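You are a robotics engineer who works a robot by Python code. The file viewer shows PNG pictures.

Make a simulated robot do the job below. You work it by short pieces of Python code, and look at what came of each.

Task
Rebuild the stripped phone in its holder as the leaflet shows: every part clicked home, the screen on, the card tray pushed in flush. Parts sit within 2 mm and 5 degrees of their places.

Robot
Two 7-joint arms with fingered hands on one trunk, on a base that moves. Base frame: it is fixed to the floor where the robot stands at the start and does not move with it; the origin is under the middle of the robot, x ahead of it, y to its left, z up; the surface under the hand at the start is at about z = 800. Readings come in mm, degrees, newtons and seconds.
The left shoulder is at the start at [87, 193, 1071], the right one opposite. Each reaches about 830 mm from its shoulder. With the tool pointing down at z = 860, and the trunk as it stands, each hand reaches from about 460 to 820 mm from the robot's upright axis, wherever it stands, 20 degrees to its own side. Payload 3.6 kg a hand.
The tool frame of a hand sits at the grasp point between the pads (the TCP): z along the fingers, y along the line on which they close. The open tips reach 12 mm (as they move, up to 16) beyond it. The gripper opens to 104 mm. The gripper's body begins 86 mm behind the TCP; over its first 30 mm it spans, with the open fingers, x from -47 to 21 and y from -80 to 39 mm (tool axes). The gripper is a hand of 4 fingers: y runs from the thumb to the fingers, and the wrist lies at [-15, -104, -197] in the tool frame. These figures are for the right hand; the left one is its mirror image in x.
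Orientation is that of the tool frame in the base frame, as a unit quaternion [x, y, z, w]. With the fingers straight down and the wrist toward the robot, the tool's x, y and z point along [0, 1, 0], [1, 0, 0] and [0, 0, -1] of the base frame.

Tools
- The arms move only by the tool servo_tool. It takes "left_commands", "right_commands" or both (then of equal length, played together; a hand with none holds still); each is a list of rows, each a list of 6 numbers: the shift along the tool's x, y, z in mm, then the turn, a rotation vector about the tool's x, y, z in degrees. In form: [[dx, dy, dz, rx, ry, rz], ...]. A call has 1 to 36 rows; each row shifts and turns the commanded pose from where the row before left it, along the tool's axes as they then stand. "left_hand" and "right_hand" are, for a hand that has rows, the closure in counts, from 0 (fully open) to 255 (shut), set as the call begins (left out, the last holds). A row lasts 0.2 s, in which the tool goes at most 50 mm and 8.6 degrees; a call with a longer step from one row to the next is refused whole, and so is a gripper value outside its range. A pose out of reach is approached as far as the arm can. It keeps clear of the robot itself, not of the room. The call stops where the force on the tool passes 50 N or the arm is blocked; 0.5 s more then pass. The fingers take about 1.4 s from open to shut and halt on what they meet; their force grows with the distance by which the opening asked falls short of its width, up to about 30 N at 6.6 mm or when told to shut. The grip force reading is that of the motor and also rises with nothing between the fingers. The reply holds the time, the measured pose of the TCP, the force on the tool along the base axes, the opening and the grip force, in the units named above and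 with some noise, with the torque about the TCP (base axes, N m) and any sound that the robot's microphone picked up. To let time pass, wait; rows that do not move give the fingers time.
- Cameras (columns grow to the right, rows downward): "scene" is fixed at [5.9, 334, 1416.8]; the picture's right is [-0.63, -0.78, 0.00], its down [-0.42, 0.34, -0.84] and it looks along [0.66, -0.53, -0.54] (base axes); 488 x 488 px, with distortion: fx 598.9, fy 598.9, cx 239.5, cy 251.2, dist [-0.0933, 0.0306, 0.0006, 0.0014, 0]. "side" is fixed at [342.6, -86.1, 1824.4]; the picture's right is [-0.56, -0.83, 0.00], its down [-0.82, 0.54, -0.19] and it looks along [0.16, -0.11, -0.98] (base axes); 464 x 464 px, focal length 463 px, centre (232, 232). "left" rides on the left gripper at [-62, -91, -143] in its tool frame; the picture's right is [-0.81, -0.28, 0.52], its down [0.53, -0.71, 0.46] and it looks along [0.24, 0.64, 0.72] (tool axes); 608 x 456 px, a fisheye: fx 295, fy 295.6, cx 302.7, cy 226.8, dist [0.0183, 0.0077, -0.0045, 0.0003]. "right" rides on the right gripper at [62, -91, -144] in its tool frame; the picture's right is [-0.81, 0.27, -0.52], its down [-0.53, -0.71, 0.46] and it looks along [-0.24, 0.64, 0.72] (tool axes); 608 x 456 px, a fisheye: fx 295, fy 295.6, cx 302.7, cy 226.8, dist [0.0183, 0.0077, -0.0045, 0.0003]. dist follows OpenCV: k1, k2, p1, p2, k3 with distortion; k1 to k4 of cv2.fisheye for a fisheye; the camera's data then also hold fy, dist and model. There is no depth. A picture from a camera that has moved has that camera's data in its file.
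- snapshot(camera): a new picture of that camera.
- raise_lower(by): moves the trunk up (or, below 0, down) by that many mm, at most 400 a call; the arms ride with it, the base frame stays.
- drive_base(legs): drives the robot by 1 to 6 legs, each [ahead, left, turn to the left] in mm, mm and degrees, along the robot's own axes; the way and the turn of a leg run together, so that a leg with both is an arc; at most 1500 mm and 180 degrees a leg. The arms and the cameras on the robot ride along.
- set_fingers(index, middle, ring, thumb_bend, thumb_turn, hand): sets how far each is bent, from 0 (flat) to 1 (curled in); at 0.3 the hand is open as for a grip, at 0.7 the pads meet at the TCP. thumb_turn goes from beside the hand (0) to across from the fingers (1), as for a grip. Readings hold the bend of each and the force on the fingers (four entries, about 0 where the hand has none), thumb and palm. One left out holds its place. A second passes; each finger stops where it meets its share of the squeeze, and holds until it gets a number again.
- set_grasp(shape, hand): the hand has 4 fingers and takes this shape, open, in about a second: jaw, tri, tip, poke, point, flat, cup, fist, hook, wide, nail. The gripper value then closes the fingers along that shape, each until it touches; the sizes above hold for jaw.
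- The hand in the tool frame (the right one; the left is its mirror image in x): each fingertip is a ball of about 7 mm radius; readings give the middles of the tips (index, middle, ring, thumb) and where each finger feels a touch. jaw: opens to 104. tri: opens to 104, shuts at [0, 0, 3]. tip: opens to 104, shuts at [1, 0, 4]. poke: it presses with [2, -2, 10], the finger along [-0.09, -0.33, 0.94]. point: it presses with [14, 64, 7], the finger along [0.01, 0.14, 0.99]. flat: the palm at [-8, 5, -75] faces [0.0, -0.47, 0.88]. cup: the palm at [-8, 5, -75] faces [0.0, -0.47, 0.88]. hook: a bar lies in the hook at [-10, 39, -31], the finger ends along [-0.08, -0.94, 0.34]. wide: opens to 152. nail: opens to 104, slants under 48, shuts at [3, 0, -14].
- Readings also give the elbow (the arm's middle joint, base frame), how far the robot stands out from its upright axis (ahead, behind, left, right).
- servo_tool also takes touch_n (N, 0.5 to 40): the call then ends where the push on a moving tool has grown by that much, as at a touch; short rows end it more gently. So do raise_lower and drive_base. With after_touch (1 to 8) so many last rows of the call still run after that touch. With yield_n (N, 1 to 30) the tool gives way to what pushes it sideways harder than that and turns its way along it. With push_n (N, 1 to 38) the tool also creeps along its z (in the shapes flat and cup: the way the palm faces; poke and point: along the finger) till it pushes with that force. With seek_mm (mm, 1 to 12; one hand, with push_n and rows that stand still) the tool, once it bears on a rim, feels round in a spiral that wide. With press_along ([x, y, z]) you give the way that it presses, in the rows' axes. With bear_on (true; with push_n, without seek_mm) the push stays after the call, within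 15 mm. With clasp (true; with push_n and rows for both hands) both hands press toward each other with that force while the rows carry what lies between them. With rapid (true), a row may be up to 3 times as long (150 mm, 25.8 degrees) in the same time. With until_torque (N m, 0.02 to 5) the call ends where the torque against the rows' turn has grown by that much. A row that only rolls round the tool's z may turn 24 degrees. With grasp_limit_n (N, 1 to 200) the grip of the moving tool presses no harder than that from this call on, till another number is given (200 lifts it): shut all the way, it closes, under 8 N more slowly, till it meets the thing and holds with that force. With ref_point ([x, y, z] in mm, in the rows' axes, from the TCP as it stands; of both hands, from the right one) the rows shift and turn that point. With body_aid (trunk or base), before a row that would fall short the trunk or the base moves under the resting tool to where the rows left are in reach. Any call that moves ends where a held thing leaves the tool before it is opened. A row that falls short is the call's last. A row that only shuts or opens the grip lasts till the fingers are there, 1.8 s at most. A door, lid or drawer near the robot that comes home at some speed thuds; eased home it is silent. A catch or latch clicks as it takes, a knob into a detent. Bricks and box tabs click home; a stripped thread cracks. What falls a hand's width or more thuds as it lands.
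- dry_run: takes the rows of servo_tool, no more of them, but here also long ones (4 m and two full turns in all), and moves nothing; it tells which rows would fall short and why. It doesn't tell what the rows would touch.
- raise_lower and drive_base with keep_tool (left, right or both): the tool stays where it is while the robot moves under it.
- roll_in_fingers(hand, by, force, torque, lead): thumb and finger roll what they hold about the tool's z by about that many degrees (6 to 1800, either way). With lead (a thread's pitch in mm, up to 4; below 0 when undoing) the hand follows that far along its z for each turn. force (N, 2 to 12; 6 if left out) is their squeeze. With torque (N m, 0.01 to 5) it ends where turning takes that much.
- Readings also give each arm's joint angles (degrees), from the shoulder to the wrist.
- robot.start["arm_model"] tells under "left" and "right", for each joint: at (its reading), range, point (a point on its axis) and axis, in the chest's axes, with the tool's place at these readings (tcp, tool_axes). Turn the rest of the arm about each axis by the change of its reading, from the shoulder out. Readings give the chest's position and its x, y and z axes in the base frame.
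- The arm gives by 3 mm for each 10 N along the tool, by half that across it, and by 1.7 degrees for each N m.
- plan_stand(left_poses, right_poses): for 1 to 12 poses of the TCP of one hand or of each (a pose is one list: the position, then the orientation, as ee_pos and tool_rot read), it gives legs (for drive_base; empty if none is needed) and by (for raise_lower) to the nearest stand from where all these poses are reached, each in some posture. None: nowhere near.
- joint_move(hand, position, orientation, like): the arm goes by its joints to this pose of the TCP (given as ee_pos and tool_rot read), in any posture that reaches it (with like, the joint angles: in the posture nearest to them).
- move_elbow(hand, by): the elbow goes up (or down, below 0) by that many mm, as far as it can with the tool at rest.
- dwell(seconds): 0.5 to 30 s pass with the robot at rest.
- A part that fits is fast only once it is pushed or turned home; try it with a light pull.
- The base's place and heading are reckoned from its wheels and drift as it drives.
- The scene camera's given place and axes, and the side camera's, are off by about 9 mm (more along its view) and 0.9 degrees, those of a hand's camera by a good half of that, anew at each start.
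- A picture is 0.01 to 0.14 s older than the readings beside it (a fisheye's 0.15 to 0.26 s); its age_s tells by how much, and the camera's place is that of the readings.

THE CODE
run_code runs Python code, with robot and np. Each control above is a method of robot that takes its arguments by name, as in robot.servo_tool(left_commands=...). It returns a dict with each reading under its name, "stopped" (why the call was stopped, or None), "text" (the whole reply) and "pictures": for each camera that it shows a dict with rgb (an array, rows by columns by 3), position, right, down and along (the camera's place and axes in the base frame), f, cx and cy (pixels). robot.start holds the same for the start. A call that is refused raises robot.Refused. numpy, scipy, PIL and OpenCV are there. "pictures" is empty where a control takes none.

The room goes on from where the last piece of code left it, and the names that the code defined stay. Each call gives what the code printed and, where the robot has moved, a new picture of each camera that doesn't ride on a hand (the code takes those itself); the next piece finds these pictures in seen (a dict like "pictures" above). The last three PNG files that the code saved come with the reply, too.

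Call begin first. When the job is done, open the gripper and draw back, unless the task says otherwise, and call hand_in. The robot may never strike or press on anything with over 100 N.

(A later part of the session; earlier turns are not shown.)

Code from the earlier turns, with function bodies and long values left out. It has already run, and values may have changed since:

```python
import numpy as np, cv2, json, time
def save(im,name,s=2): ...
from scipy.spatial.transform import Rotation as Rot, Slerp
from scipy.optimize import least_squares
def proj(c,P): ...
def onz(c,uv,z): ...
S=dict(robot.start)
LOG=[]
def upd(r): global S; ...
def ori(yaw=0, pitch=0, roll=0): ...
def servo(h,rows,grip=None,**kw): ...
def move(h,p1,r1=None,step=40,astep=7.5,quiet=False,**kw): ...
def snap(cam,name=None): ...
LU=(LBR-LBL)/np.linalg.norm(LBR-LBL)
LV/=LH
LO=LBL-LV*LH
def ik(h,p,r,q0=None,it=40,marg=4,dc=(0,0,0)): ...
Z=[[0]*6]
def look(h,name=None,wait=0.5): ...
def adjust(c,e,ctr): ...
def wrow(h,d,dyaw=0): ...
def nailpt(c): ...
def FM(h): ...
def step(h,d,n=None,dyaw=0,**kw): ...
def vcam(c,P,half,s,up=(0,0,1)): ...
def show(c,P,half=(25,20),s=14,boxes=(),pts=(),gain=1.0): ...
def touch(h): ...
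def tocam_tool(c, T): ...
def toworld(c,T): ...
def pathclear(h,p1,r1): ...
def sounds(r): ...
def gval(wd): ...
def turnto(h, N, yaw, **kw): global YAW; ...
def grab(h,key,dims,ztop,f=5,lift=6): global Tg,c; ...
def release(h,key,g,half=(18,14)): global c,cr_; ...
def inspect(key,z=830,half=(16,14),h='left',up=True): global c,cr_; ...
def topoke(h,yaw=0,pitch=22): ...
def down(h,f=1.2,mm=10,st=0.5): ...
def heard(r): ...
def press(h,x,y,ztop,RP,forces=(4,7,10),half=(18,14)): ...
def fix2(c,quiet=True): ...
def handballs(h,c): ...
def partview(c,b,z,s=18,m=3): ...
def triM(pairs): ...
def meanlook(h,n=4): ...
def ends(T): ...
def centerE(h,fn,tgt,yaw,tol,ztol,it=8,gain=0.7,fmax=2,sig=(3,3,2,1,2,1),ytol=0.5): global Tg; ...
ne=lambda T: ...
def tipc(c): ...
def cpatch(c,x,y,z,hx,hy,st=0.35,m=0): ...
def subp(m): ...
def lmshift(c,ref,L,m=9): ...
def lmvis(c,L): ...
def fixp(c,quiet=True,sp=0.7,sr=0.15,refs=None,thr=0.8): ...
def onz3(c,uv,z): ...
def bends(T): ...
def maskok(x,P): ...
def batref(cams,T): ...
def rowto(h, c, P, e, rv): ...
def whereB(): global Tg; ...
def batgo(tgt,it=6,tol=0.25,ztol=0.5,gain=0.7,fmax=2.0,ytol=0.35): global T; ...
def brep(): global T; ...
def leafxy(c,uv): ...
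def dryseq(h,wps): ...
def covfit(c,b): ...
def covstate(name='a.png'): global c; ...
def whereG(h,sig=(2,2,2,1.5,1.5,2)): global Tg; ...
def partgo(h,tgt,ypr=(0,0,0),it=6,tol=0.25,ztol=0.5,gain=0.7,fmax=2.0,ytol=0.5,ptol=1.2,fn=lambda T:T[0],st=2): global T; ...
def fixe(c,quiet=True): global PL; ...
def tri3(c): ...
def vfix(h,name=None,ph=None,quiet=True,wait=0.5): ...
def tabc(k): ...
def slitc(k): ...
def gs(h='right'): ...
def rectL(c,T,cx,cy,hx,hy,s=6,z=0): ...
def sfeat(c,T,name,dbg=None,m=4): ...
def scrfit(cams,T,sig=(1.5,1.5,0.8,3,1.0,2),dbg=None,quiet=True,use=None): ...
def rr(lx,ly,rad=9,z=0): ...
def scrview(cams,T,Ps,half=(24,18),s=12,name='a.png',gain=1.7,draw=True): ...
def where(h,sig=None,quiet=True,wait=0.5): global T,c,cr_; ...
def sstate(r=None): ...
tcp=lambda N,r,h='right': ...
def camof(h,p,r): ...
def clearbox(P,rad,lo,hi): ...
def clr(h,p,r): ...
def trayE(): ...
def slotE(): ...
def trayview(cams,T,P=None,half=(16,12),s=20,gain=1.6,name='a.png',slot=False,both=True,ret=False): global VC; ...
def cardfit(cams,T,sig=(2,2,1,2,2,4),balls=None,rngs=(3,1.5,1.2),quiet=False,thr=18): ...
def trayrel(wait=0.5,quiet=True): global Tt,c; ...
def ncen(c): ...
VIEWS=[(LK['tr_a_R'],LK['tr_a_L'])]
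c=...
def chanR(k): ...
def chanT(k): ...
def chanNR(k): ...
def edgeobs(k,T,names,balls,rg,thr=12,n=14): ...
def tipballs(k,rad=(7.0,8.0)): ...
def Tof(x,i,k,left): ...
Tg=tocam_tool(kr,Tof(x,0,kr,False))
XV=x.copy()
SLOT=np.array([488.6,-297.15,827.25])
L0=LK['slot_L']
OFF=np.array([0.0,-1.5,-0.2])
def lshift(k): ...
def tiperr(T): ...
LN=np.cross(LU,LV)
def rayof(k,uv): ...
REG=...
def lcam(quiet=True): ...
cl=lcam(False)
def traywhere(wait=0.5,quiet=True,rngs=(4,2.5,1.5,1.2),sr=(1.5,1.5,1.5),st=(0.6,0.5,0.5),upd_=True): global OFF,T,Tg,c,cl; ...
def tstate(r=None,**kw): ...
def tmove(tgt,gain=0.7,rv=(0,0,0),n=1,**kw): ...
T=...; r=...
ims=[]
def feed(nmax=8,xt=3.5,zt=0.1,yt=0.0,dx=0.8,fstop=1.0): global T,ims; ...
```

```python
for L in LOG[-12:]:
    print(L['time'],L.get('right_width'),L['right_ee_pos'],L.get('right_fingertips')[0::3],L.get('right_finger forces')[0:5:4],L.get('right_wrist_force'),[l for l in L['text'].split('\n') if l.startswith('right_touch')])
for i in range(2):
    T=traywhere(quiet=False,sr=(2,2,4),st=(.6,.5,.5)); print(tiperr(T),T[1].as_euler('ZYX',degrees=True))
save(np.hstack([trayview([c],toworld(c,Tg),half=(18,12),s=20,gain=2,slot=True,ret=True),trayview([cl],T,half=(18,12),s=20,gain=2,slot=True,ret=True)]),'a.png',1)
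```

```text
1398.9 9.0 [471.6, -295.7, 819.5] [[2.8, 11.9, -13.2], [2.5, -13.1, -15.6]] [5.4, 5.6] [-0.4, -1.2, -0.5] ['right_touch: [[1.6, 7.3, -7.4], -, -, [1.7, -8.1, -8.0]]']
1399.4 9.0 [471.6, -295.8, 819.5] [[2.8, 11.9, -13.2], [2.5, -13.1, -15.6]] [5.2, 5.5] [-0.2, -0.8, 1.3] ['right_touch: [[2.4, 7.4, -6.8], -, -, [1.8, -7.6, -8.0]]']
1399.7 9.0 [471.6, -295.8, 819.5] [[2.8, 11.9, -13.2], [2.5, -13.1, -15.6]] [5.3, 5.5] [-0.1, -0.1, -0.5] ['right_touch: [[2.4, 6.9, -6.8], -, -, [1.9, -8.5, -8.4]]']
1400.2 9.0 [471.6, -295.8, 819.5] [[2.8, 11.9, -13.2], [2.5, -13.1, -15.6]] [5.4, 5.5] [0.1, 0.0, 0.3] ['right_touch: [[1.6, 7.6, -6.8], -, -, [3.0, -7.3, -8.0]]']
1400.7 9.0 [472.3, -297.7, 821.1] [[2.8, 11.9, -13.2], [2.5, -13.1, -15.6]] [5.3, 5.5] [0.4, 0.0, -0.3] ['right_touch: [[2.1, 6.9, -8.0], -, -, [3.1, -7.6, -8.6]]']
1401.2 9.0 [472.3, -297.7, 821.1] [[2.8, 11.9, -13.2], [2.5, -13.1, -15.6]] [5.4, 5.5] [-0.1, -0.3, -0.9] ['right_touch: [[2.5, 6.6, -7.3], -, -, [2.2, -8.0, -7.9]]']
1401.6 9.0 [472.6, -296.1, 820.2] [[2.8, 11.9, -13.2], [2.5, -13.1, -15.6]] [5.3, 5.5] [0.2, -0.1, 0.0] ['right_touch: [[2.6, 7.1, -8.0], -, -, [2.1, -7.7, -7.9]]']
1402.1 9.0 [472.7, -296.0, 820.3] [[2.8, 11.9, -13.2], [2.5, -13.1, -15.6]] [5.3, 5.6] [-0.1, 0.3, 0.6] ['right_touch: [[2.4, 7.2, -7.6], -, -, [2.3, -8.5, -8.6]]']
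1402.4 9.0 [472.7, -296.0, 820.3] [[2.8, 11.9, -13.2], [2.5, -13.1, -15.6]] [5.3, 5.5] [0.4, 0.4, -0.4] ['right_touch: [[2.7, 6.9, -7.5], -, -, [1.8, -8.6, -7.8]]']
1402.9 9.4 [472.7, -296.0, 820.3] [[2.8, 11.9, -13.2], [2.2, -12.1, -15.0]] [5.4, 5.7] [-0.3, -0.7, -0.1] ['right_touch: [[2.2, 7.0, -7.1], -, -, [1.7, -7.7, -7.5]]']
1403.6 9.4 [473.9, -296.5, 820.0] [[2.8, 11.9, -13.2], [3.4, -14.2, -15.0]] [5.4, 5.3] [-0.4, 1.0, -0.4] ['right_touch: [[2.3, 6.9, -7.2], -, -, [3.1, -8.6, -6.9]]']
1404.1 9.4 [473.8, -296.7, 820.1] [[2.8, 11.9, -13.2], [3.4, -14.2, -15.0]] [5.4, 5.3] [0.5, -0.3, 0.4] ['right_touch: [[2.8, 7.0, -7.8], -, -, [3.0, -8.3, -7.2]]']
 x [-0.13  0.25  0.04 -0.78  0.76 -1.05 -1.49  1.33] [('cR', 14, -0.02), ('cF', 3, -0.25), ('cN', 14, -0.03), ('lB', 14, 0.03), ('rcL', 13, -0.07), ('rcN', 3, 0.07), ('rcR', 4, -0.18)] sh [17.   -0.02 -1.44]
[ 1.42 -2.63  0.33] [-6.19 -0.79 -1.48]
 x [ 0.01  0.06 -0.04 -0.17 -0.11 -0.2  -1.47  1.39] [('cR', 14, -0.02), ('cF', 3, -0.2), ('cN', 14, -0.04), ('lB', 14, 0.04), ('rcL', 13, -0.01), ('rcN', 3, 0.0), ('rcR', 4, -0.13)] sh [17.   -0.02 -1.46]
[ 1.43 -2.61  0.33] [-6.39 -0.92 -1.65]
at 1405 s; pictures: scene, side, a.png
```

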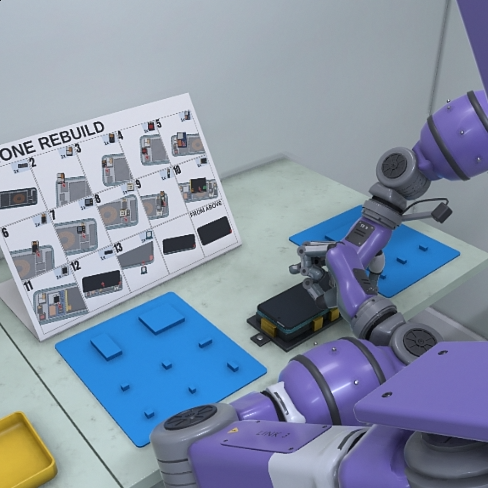

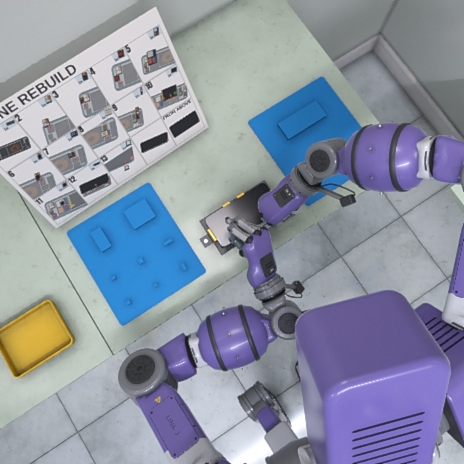

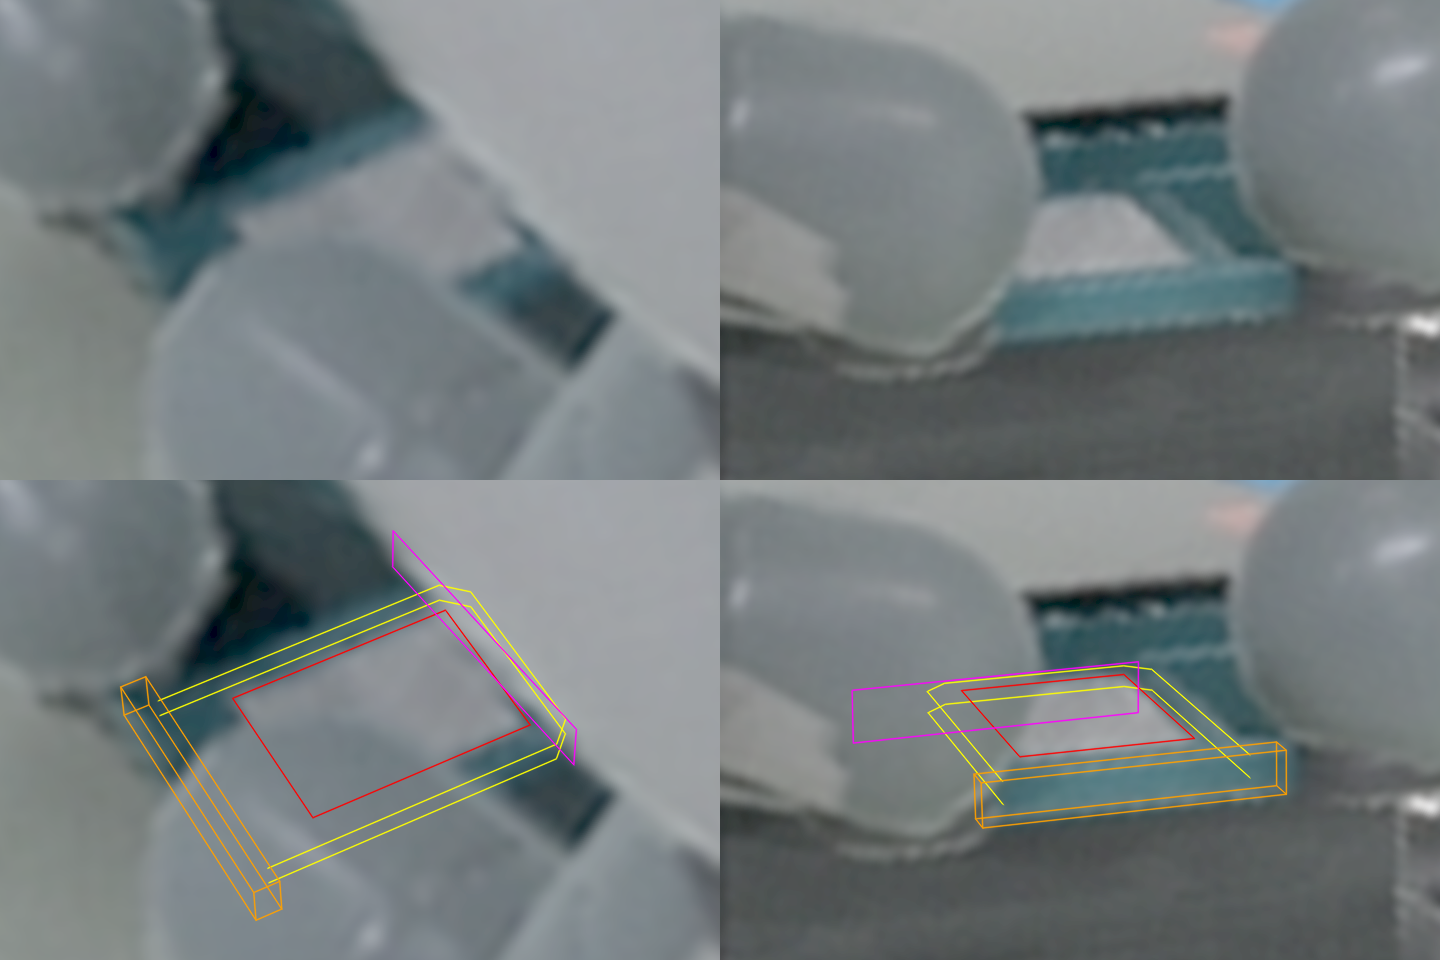

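```python
kr=VIEWS[0][0]; TgC=tocam_tool(kr,Tof(XV,0,kr,False)); LIPC=TgC[0]+TgC[1].apply([-18,0,0]); print('lip cal',LIPC,'now',Tg[0]+Tg[1].apply([-18,0,0]))
LIPC=LIPC+[0.4,-0.2,0.1]
def tstate(r=None,**kw):
    global Tg
    for i in range(2):
        Tg=(LIPC-Tg[1].apply([-18,0,0]),Tg[1]); y0=Tg[1]
        T=traywhere(sr=(1.2,1.2,3),st=(.6,.6,.25),wait=0.5 if i==0 else 0,**kw)
        if np.degrees((y0.inv()*Tg[1]).magnitude())<1.5: break
    print('tip',tiperr(T),'ypr',T[1].as_euler('ZYX',degrees=True),'F',FM('right'),S['right_width'],S['right_finger forces'][0:5:4],'off',OFF[1:],S['right_fingertips'][3],sounds(r) if r else ''); return T
r=step('right',[-2.5,0,0],n=2); T=tstate(r); T=tstate(r)
a=T[1].as_euler('ZYX',degrees=True)
r=tmove([-2,0,0.1],gain=0.8,rv=(-a[2]*0.5,-a[1]*0.5,-a[0]*0.85),n=3); T=tstate(r)
for i in range(6):
    e=tiperr(T)
    if abs(e[0]+1.5)<1 and abs(e[1])<0.6 and abs(e[2]-0.1)<0.35: break
    r=tmove([-1.5,0,0.1],gain=0.6); T=tstate(r)
trayview([cl],T,half=(18,9),s=36,gain=2,slot=True)
```

```text
lip cal [ 1.63 -0.25 -7.16] now [ 2.25  0.04 -6.22]
tip [-0.24 -0.27 -0.53] ypr [-0.82 -1.33  0.8 ] F [ 0.17 -0.14 -0.17] 9.5 [5.5, 5.5] off [-0.9   0.47] [2.0, -14.2, -14.7] []
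tip [-0.26 -0.22 -0.52] ypr [-0.59 -1.53  1.11] F [-0.1   0.04 -0.03] 9.5 [5.4, 5.5] off [-0.39  0.32] [2.0, -14.2, -14.7] []
tip [-2.28  0.98  0.86] ypr [-0.01 -1.09  0.32] F [ 0.03 -0.2  -0.24] 9.5 [5.5, 5.6] off [-0.42  0.53] [2.0, -14.2, -14.7] []
tip [-0.81 -0.03  0.46] ypr [ 0.19 -0.98  0.84] F [ 0.01 -0.11  0.19] 9.5 [5.5, 5.5] off [-0.37  0.51] [2.0, -14.2, -14.7] []
tip [-1.94  0.5  -0.13] ypr [ 0.19 -1.15  0.75] F [-0.16  0.23 -0.13] 9.5 [5.4, 5.6] off [-0.11  0.59] [2.0, -14.2, -14.7] []
at 1410 s; pictures: scene, side, a.png
```

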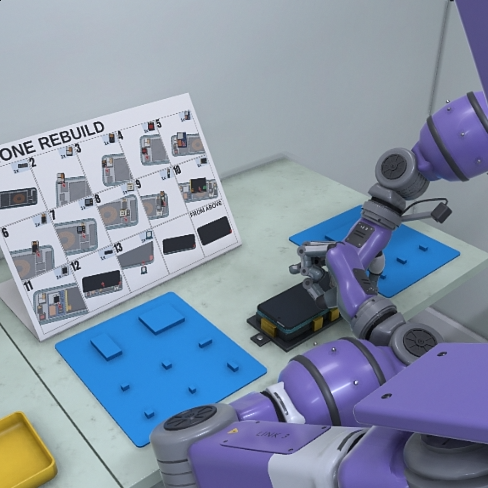

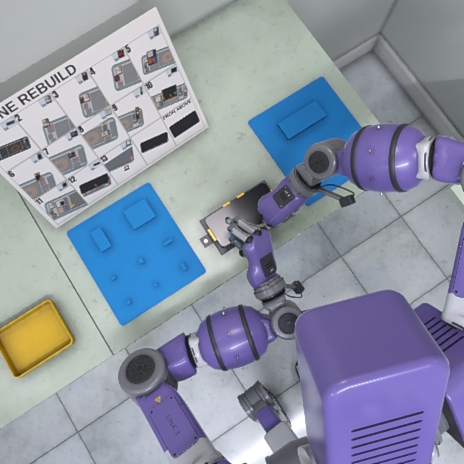

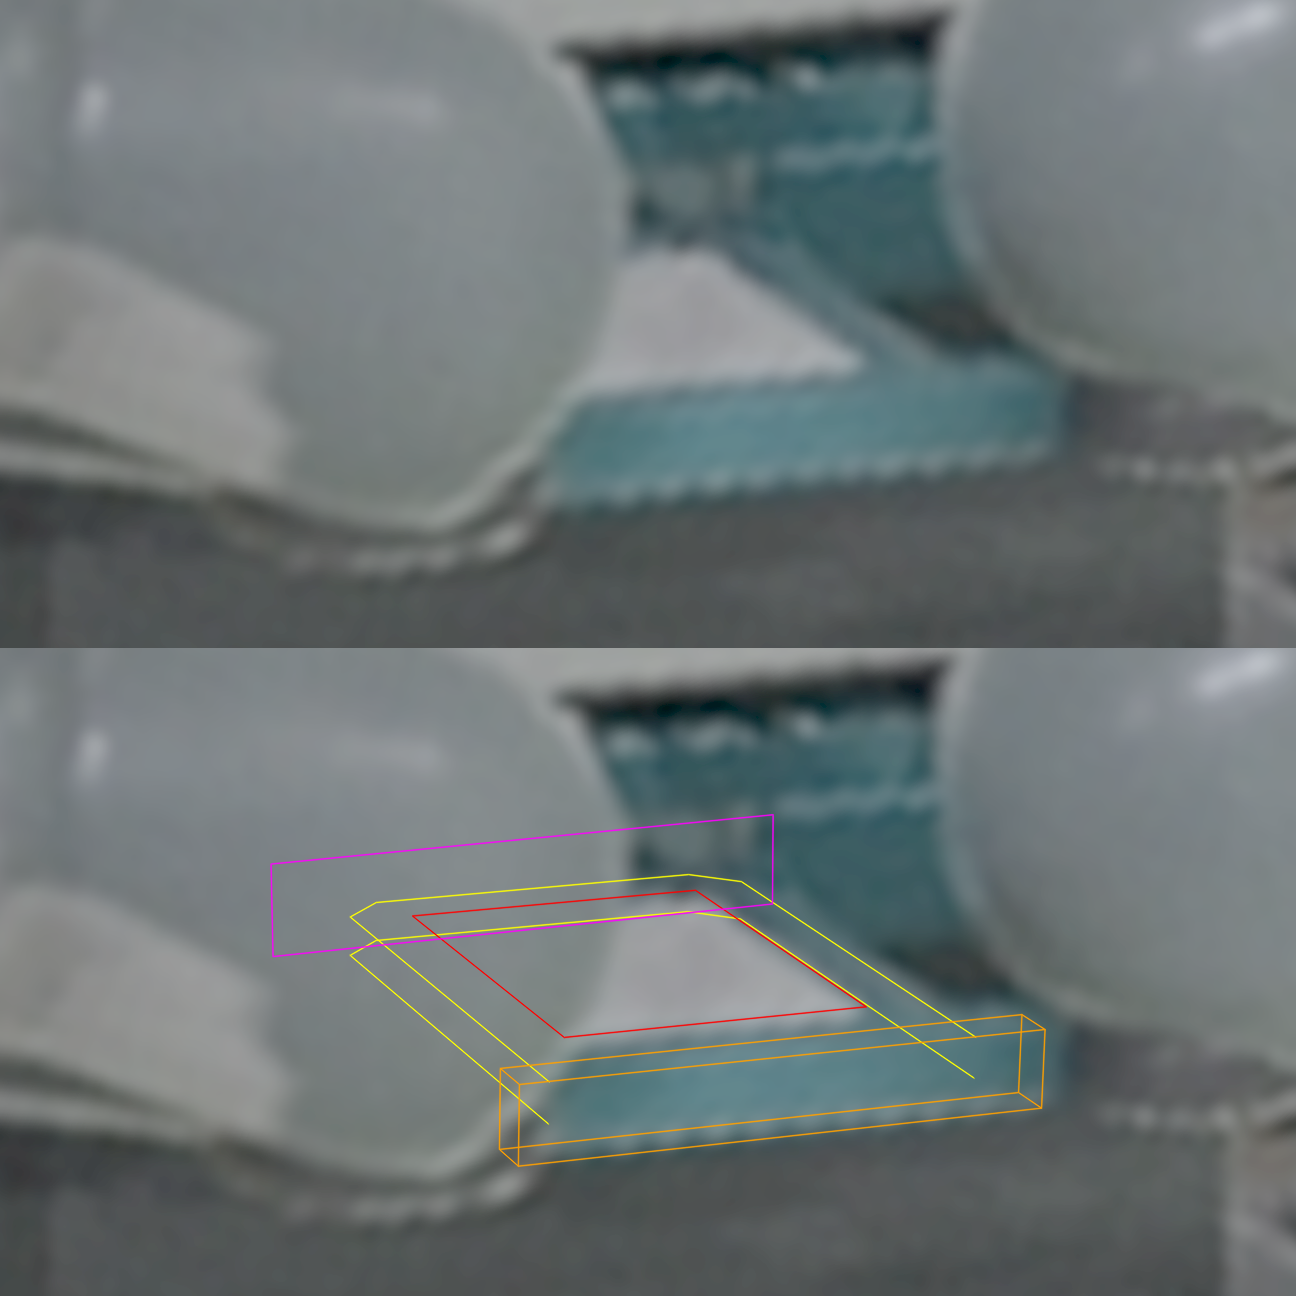

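```python
ims=[]
feed(nmax=8,xt=5.5,zt=0.25,yt=0.1,dx=1.2,fstop=1.0)
trayview([cl],T,half=(18,9),s=36,gain=2,slot=True)
if len(ims)%2: ims.append(ims[-1]*0)
save(np.vstack([np.hstack(ims[i:i+2]) for i in range(0,len(ims),2)]),'b.png',1)
```

```text
tip [-0.27 -0.81 -0.54] ypr [-0.32 -0.71  1.09] F [-0.09 -0.06  0.04] 9.5 [5.8, 5.8] off [-0.42  0.67] [2.7, -14.0, -15.4] []
tip [ 0.98 -0.2   0.42] ypr [-0.17 -1.19  1.23] F [-0.27  0.    0.2 ] 9.5 [5.8, 5.7] off [-0.46  0.65] [2.7, -14.0, -15.4] []
tip [ 1.02 -0.26  0.25] ypr [ 0.11 -0.88  0.87] F [ 0.27  0.16 -0.02] 9.5 [5.8, 5.8] off [-0.54  0.6 ] [2.7, -14.0, -15.4] []
tip [0.58 1.68 0.69] ypr [-0.24 -0.38  1.26] F [-0.01  0.03  0.07] 9.5 [5.7, 5.8] off [-0.37  0.7 ] [2.7, -14.0, -15.4] []
tip [ 2.45 -0.54  0.4 ] ypr [-1.28 -1.15 -0.95] F [ 0.18 -0.13  0.04] 9.5 [5.2, 5.2] off [-0.65  0.71] [2.8, -12.6, -14.8] []
tip [3.52 0.45 0.11] ypr [-0.32 -0.84 -1.53] F [-1.    0.26  0.09] 9.5 [5.3, 5.1] off [-0.65  0.52] [2.8, -12.6, -14.8] []
tip [5.71 0.34 0.12] ypr [-0.65 -0.96 -1.48] F [ 0.06 -0.68 -0.01] 9.5 [5.1, 5.3] off [-0.25  0.41] [2.8, -12.6, -14.8] []
at 1417 s; pictures: scene, side, a.png, b.png
```

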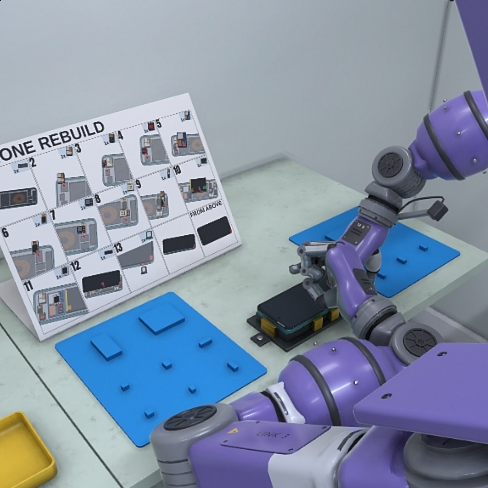

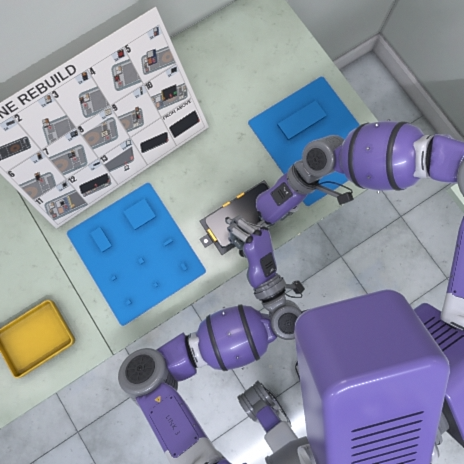

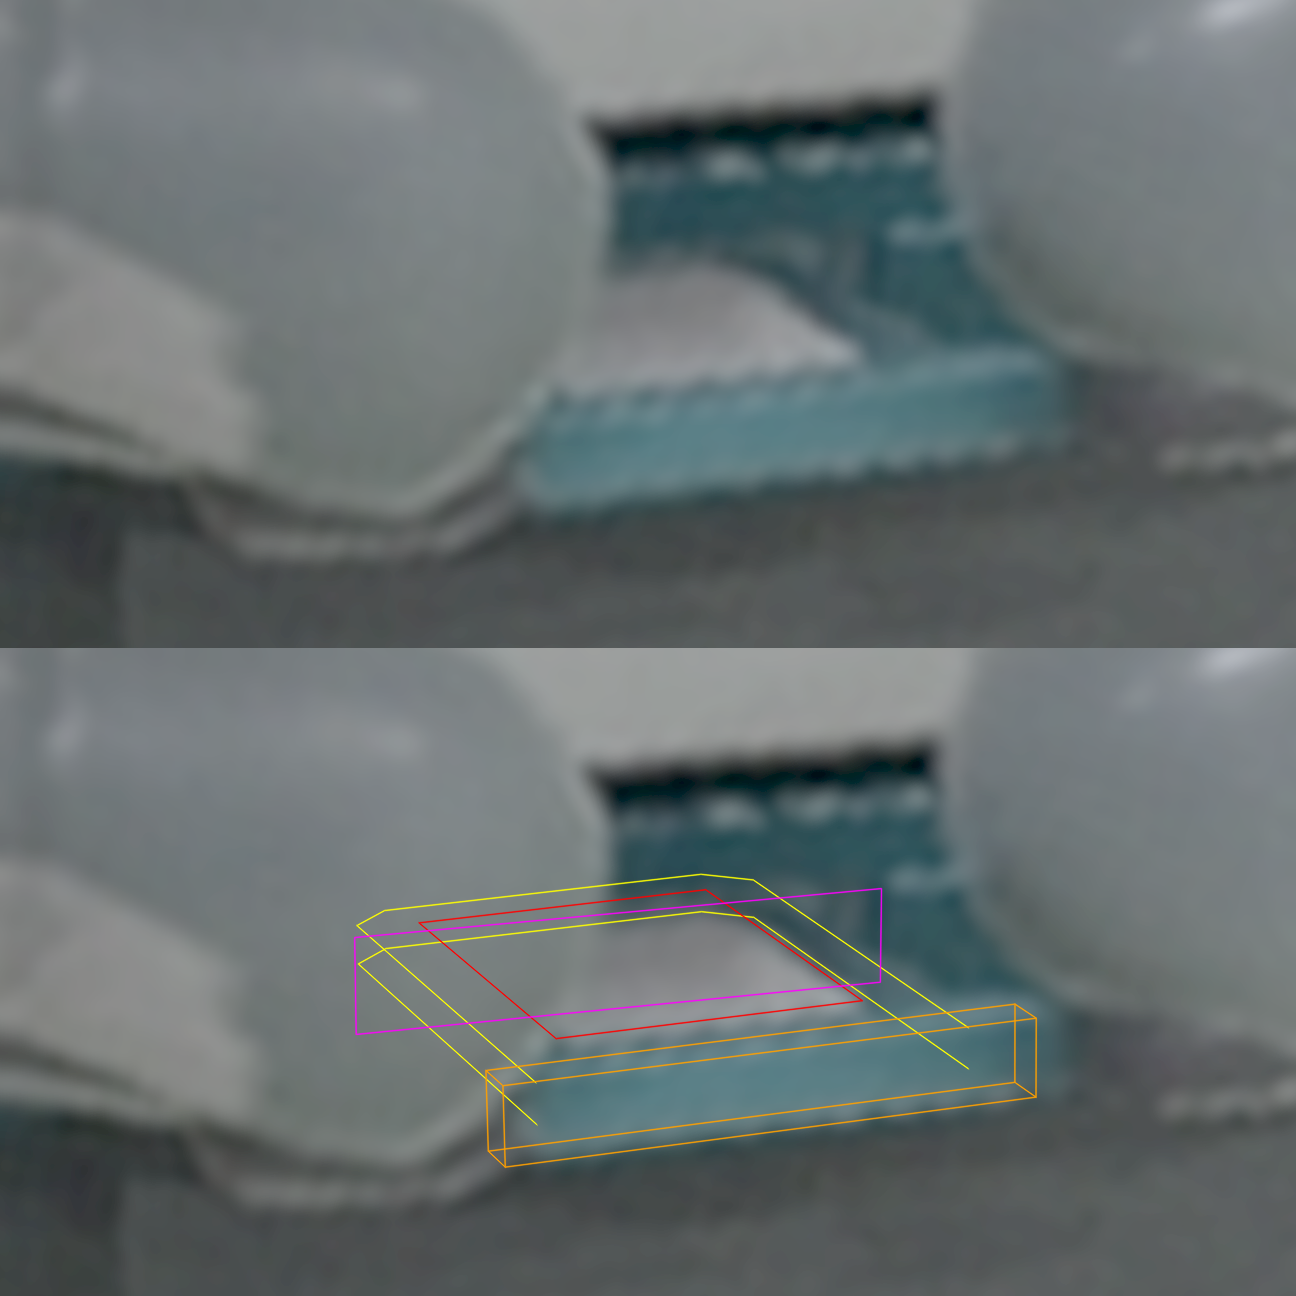

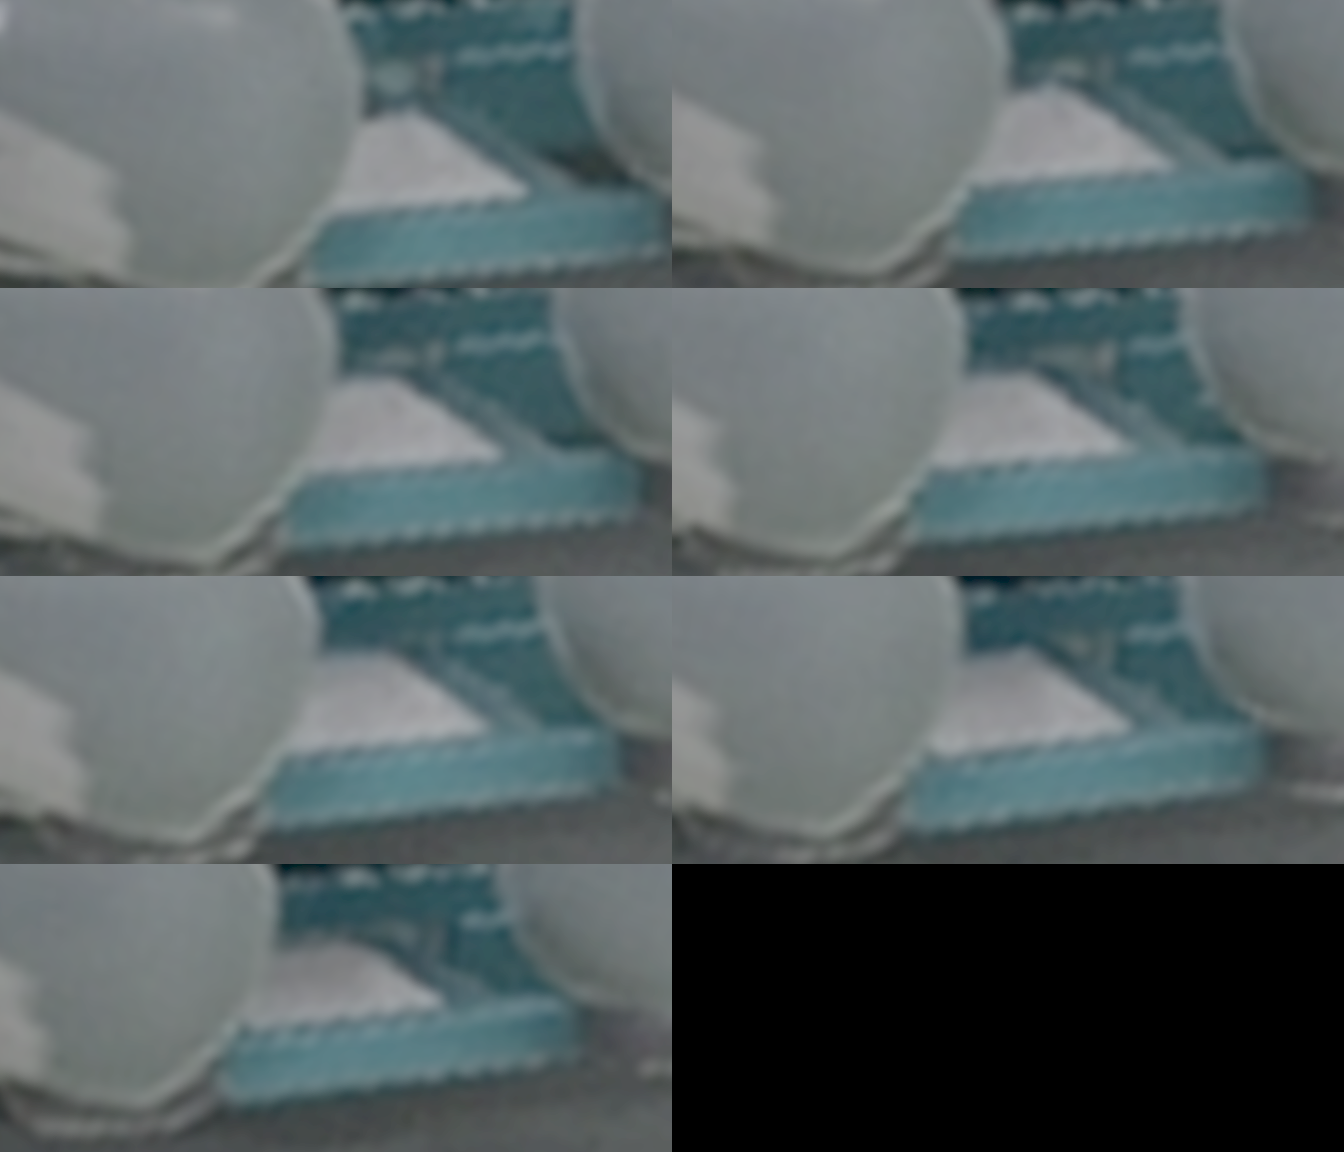

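```python
ims=[]
for i in range(7):
    F=FM('right'); d=np.array([1.0,0,0])
    if abs(F[1])>1: d[1]=0.3*np.sign(F[1])
    if abs(F[2])>1: d[2]=0.3*np.sign(F[2])
    r=servo('right',[wrow('right',d)]); c=look('right'); cl=lcam()
    print(nailpt(c),FM('right'),S['right_width'],S['right_finger forces'][0:5:4],touch('right'),sounds(r))
    ims.append(show(cl,SLOT+[-6,0,0],(14,6),24,gain=2))
    if FM('right')[0]<-1.5 or np.linalg.norm(FM('right'))>3 or nailpt(c)[0]>480: break
if len(ims)%2: ims.append(ims[-1]*0)
save(np.vstack([np.hstack(ims[i:i+2]) for i in range(0,len(ims),2)]),'b.png',1)
```

```text
[ 476.68 -295.19  827.13] [ 0.07  0.01 -0.42] 9.5 [5.1, 5.4] ['right_touch: [[3.1, 6.4, -8.1], -, -, [1.7, -8.2, -8.5]]'] []
[ 476.69 -295.19  827.14] [-0.47 -0.6  -0.08] 9.5 [5.1, 5.4] ['right_touch: [[3.3, 7.0, -7.5], -, -, [2.9, -7.6, -8.4]]'] []
[ 477.07 -295.11  826.98] [-0.1  -1.15 -0.23] 9.9 [4.6, 6.3] ['right_touch: [[2.6, 6.4, -7.6], -, -, [2.0, -9.0, -8.0]]'] []
[ 478.57 -294.87  826.26] [-0.52 -0.48 -0.39] 10.0 [4.9, 5.8] ['right_touch: [[2.5, 6.4, -8.9], -, -, [2.2, -9.2, -8.0]]'] []
[ 478.57 -294.88  826.26] [-0.38 -0.69 -0.14] 10.0 [4.9, 5.7] ['right_touch: [[3.1, 5.5, -8.3], -, -, [2.0, -8.3, -7.8]]'] []
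[ 478.96 -295.9   826.64] [-0.99  0.13  0.69] 10.0 [6.4, 5.6] ['right_touch: [[3.6, 5.5, -8.7], -, -, [1.9, -9.6, -8.4]]'] []
[ 480.01 -295.18  827.37] [-2.45 -0.39  1.24] 10.0 [7.9, 5.9] ['right_touch: [[2.9, 6.4, -8.0], -, -, [2.3, -8.8, -8.1]]'] []
at 1424 s; pictures: scene, side, b.png
```

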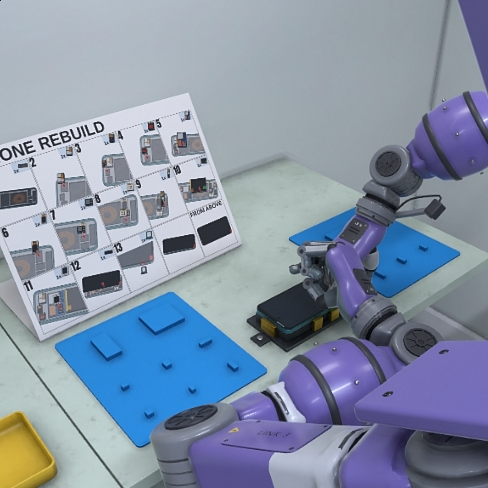

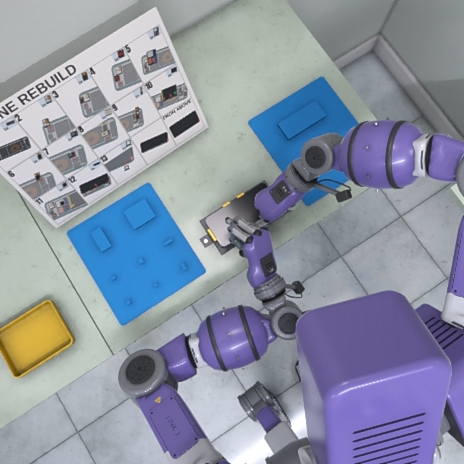

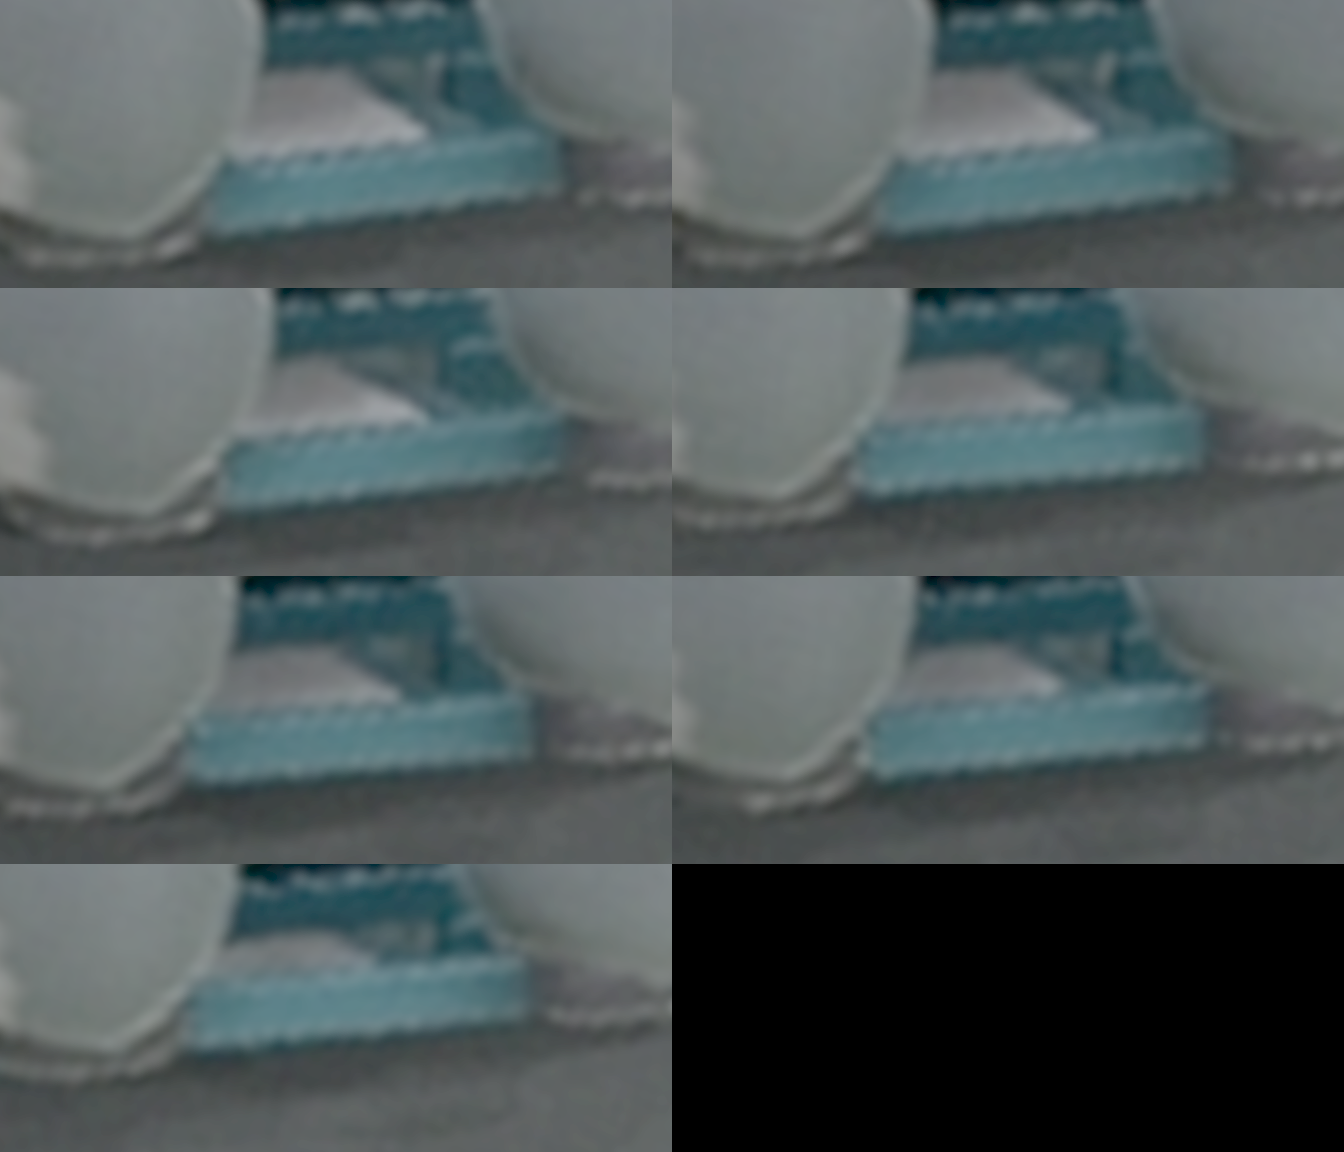

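```python
r=servo('right',Z*3,grip=gval(17)); print(S['right_width'],S['right_finger forces'],touch('right'),FM('right'),sounds(r))
cl=lcam(); a=show(cl,SLOT+[-6,0,0],(20,9),30,gain=2)
r=step('right',[-14,0,0],n=5); print(S['right_finger forces'],sounds(r))
r=step('right',[-4,0,14],n=3)
c=look('right'); cl=lcam()
save(np.vstack([a,show(cl,SLOT+[-6,0,0],(20,9),30,gain=2)]),'a.png',1); save(show(c,SLOT+[-6,0,0],(30,24),14,gain=1.8),'b.png',1)
```

```text
17.6 [2.0, 0.1, 0.0, 0.0, 0.1, 0.0] ['right_touch: [[-2.6, 32.2, -11.8], -, -, -]'] [-1.7  -0.87  1.56] []
[0.1, 0.0, 0.0, 0.0, 0.0, 0.0] []
at 1428 s; pictures: scene, side, a.png, b.png
```

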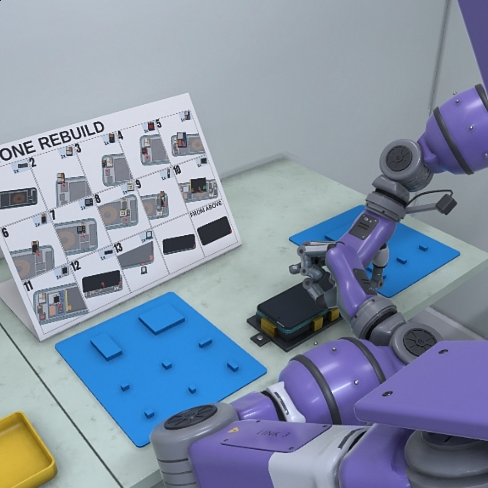

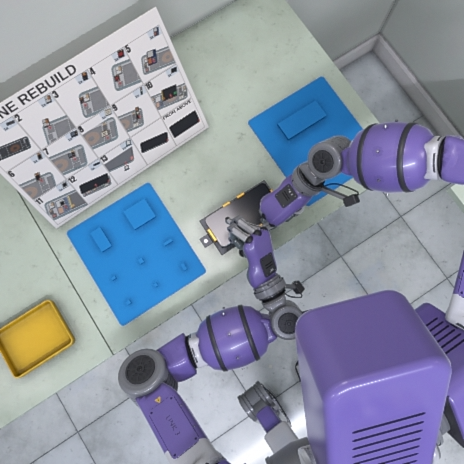

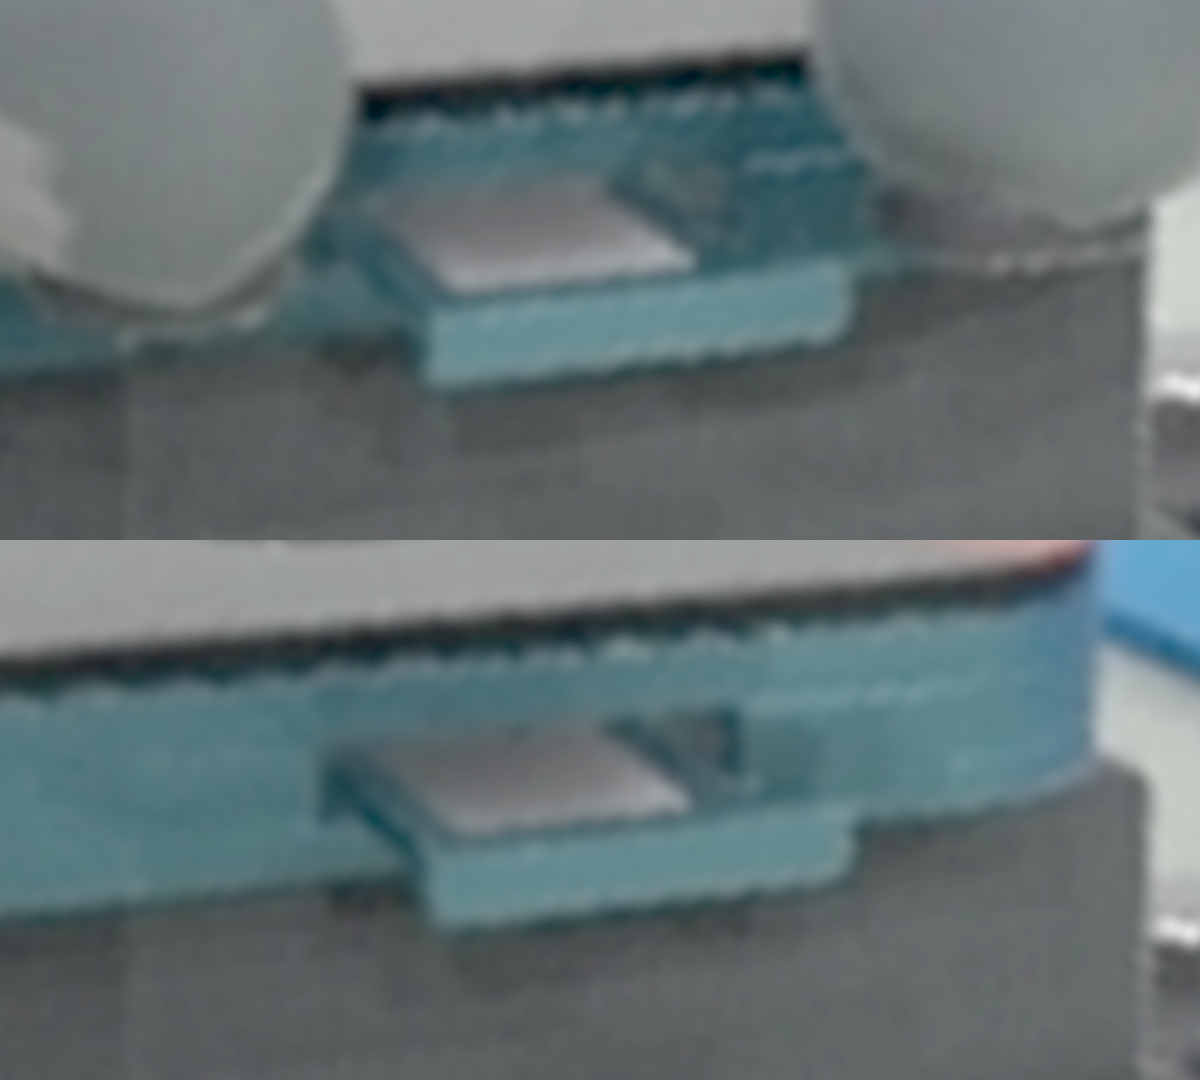

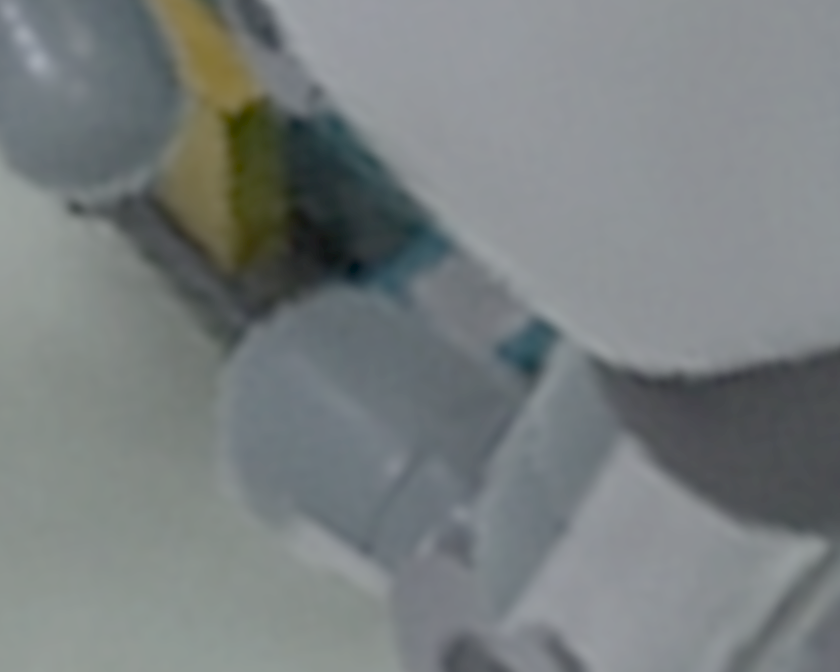

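```python
step('right',[-6,-25,12])
upd(robot.set_grasp(shape='poke',hand='right')); servo('right',Z*2,grasp_limit_n=200)
t=np.array(S['right_fingertips'][0]); print(S['right_fingertips'])
def ballpose(P,r): return np.array(P,float)-r.apply(np.array(S['right_fingertips'][0]))
for ypr in((90,15,-25),(75,20,-20),(60,22,-15),(45,25,-15),(90,20,-18)):
    r=ori(*ypr); fd=r.apply([-0.09,-0.33,0.94])
    print(ypr,'finger dir',fd.round(2),pathclear('right',ballpose([462,-297,826],r),r),dryseq('right',[(ballpose([462,-297,826],r),r),(ballpose([484,-297,826],r),r)]).replace('\n',' | ')[:200],ik('right',ballpose([482,-297,826],r),r)[0].round())
```

```text
[[2.3, 0.7, 3.5], [-9.4, -3.9, -47.7], [-24.7, -7.3, -54.8], [6.1, -2.7, -41.0]]
(90, 15, -25) finger dir [ 0.48 -0.11 -0.87] (18, (255, 803), 'every row is in reach') every row is in reach | right fingertips at the last pose, as now bent (base frame): [[484.0, -296.0, 827.0], [473.0, -314.0, 874.0], [484.0, -321.0, 887.0], [462.0, -310.0, 863.0]] [-29. 112.  39. 118. -26.  18.  73.]
(75, 20, -20) finger dir [ 0.39 -0.12 -0.91] (18, (249, 797), 'every row is in reach') every row is in reach | right fingertips at the last pose, as now bent (base frame): [[484.0, -297.0, 827.0], [472.0, -316.0, 873.0], [482.0, -326.0, 885.0], [461.0, -309.0, 864.0]] [-28. 110.  36. 123. -27.   6.  84.]
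(60, 22, -15) finger dir [ 0.3  -0.14 -0.94] (18, (239, 795), 'every row is in reach') every row is in reach | right fingertips at the last pose, as now bent (base frame): [[484.0, -297.0, 827.0], [470.0, -316.0, 873.0], [478.0, -329.0, 883.0], [461.0, -306.0, 864.0]] [-21. 113.  25. 128. -28. -10.  98.]
(45, 25, -15) finger dir [ 0.29 -0.18 -0.94] (18, (235, 792), 'every row is in reach') every row is in reach | right fingertips at the last pose, as now bent (base frame): [[484.0, -297.0, 827.0], [464.0, -314.0, 872.0], [468.0, -329.0, 881.0], [458.0, -301.0, 863.0]] [-20. 120.  18. 136. -27. -36. 107.]
(90, 20, -18) finger dir [ 0.38 -0.01 -0.93] (18, (255, 797), 'every row is in reach') every row is in reach | right fingertips at the last pose, as now bent (base frame): [[484.0, -297.0, 827.0], [479.0, -319.0, 874.0], [492.0, -326.0, 884.0], [467.0, -314.0, 864.0]] [-35. 113.  44. 111. -16.  28.  69.]
at 1432 s; pictures: scene, side
```

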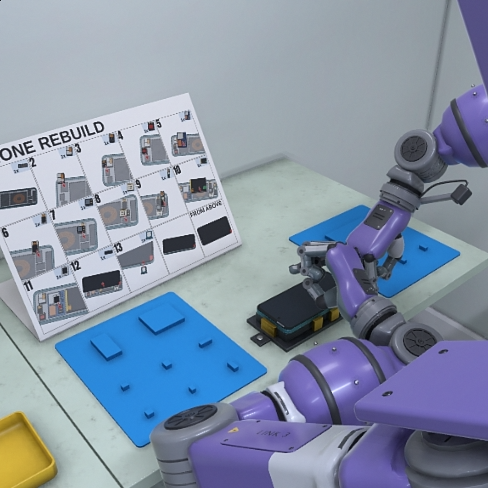

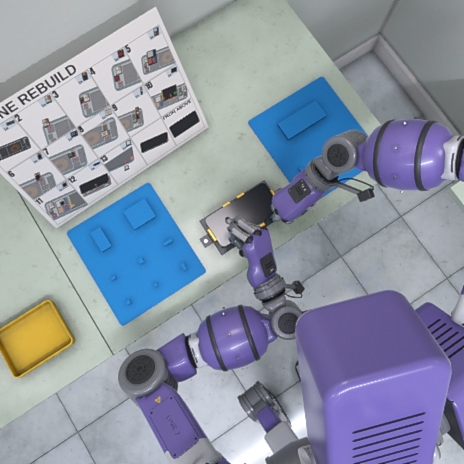

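```python
RPk=ori(92,18,-20)
def ball(c): return c['tp']+c['tr'].apply(np.array(S['right_fingertips'][0]))
move('right',ballpose([455,-315,840],RPk),RPk,astep=5,quiet=True)
move('right',ballpose([462,-296.8,826],RPk),RPk,step=4,touch_n=2)
for i in range(4):
    c=look('right'); e=np.array([465,-296.8,826.0])-ball(c); print(ball(c),FM('right'))
    if np.abs(e[1:]).max()<0.6 and abs(e[0])<1.5: break
    servo('right',[wrow('right',e*0.7)])
cl=lcam(); Bc=ball(c)+[0,OFF[1],OFF[2]]
im=show(cl,SLOT+[-12,0,2],(26,16),22,gain=2,pts=[SLOT,Bc]); v=vcam(cl,SLOT+[-12,0,2],(26,16),22)
u=proj(v,Bc); rad=np.linalg.norm(proj(v,Bc+7*v['right'])-u); cv2.circle(im,tuple(u.astype(int)),int(rad),(255,255,0),1)
save(im,'a.png',1); save(c['rgb'],'b.png',2)
```

```text
right t 1435.2 p [ 464.3 -296.4  828.9] ypr [ 92.1  18.2 -19.8] F [0.6, 1.0, 0.4] w 0.0 g 0.1 stop None ["right joints allow a turn about the tool's z of: [90.0, -230.0]"]
[ 461.92 -295.05  825.5 ] [ 0.4  -0.16  0.04]
[ 463.5  -297.92  826.14] [-0.34  0.45 -0.18]
[ 464.48 -296.02  825.36] [-0.14  0.2  -0.15]
[ 464.49 -296.02  825.36] [0.24 0.12 0.09]
at 1439 s; pictures: scene, side, a.png, b.png
```

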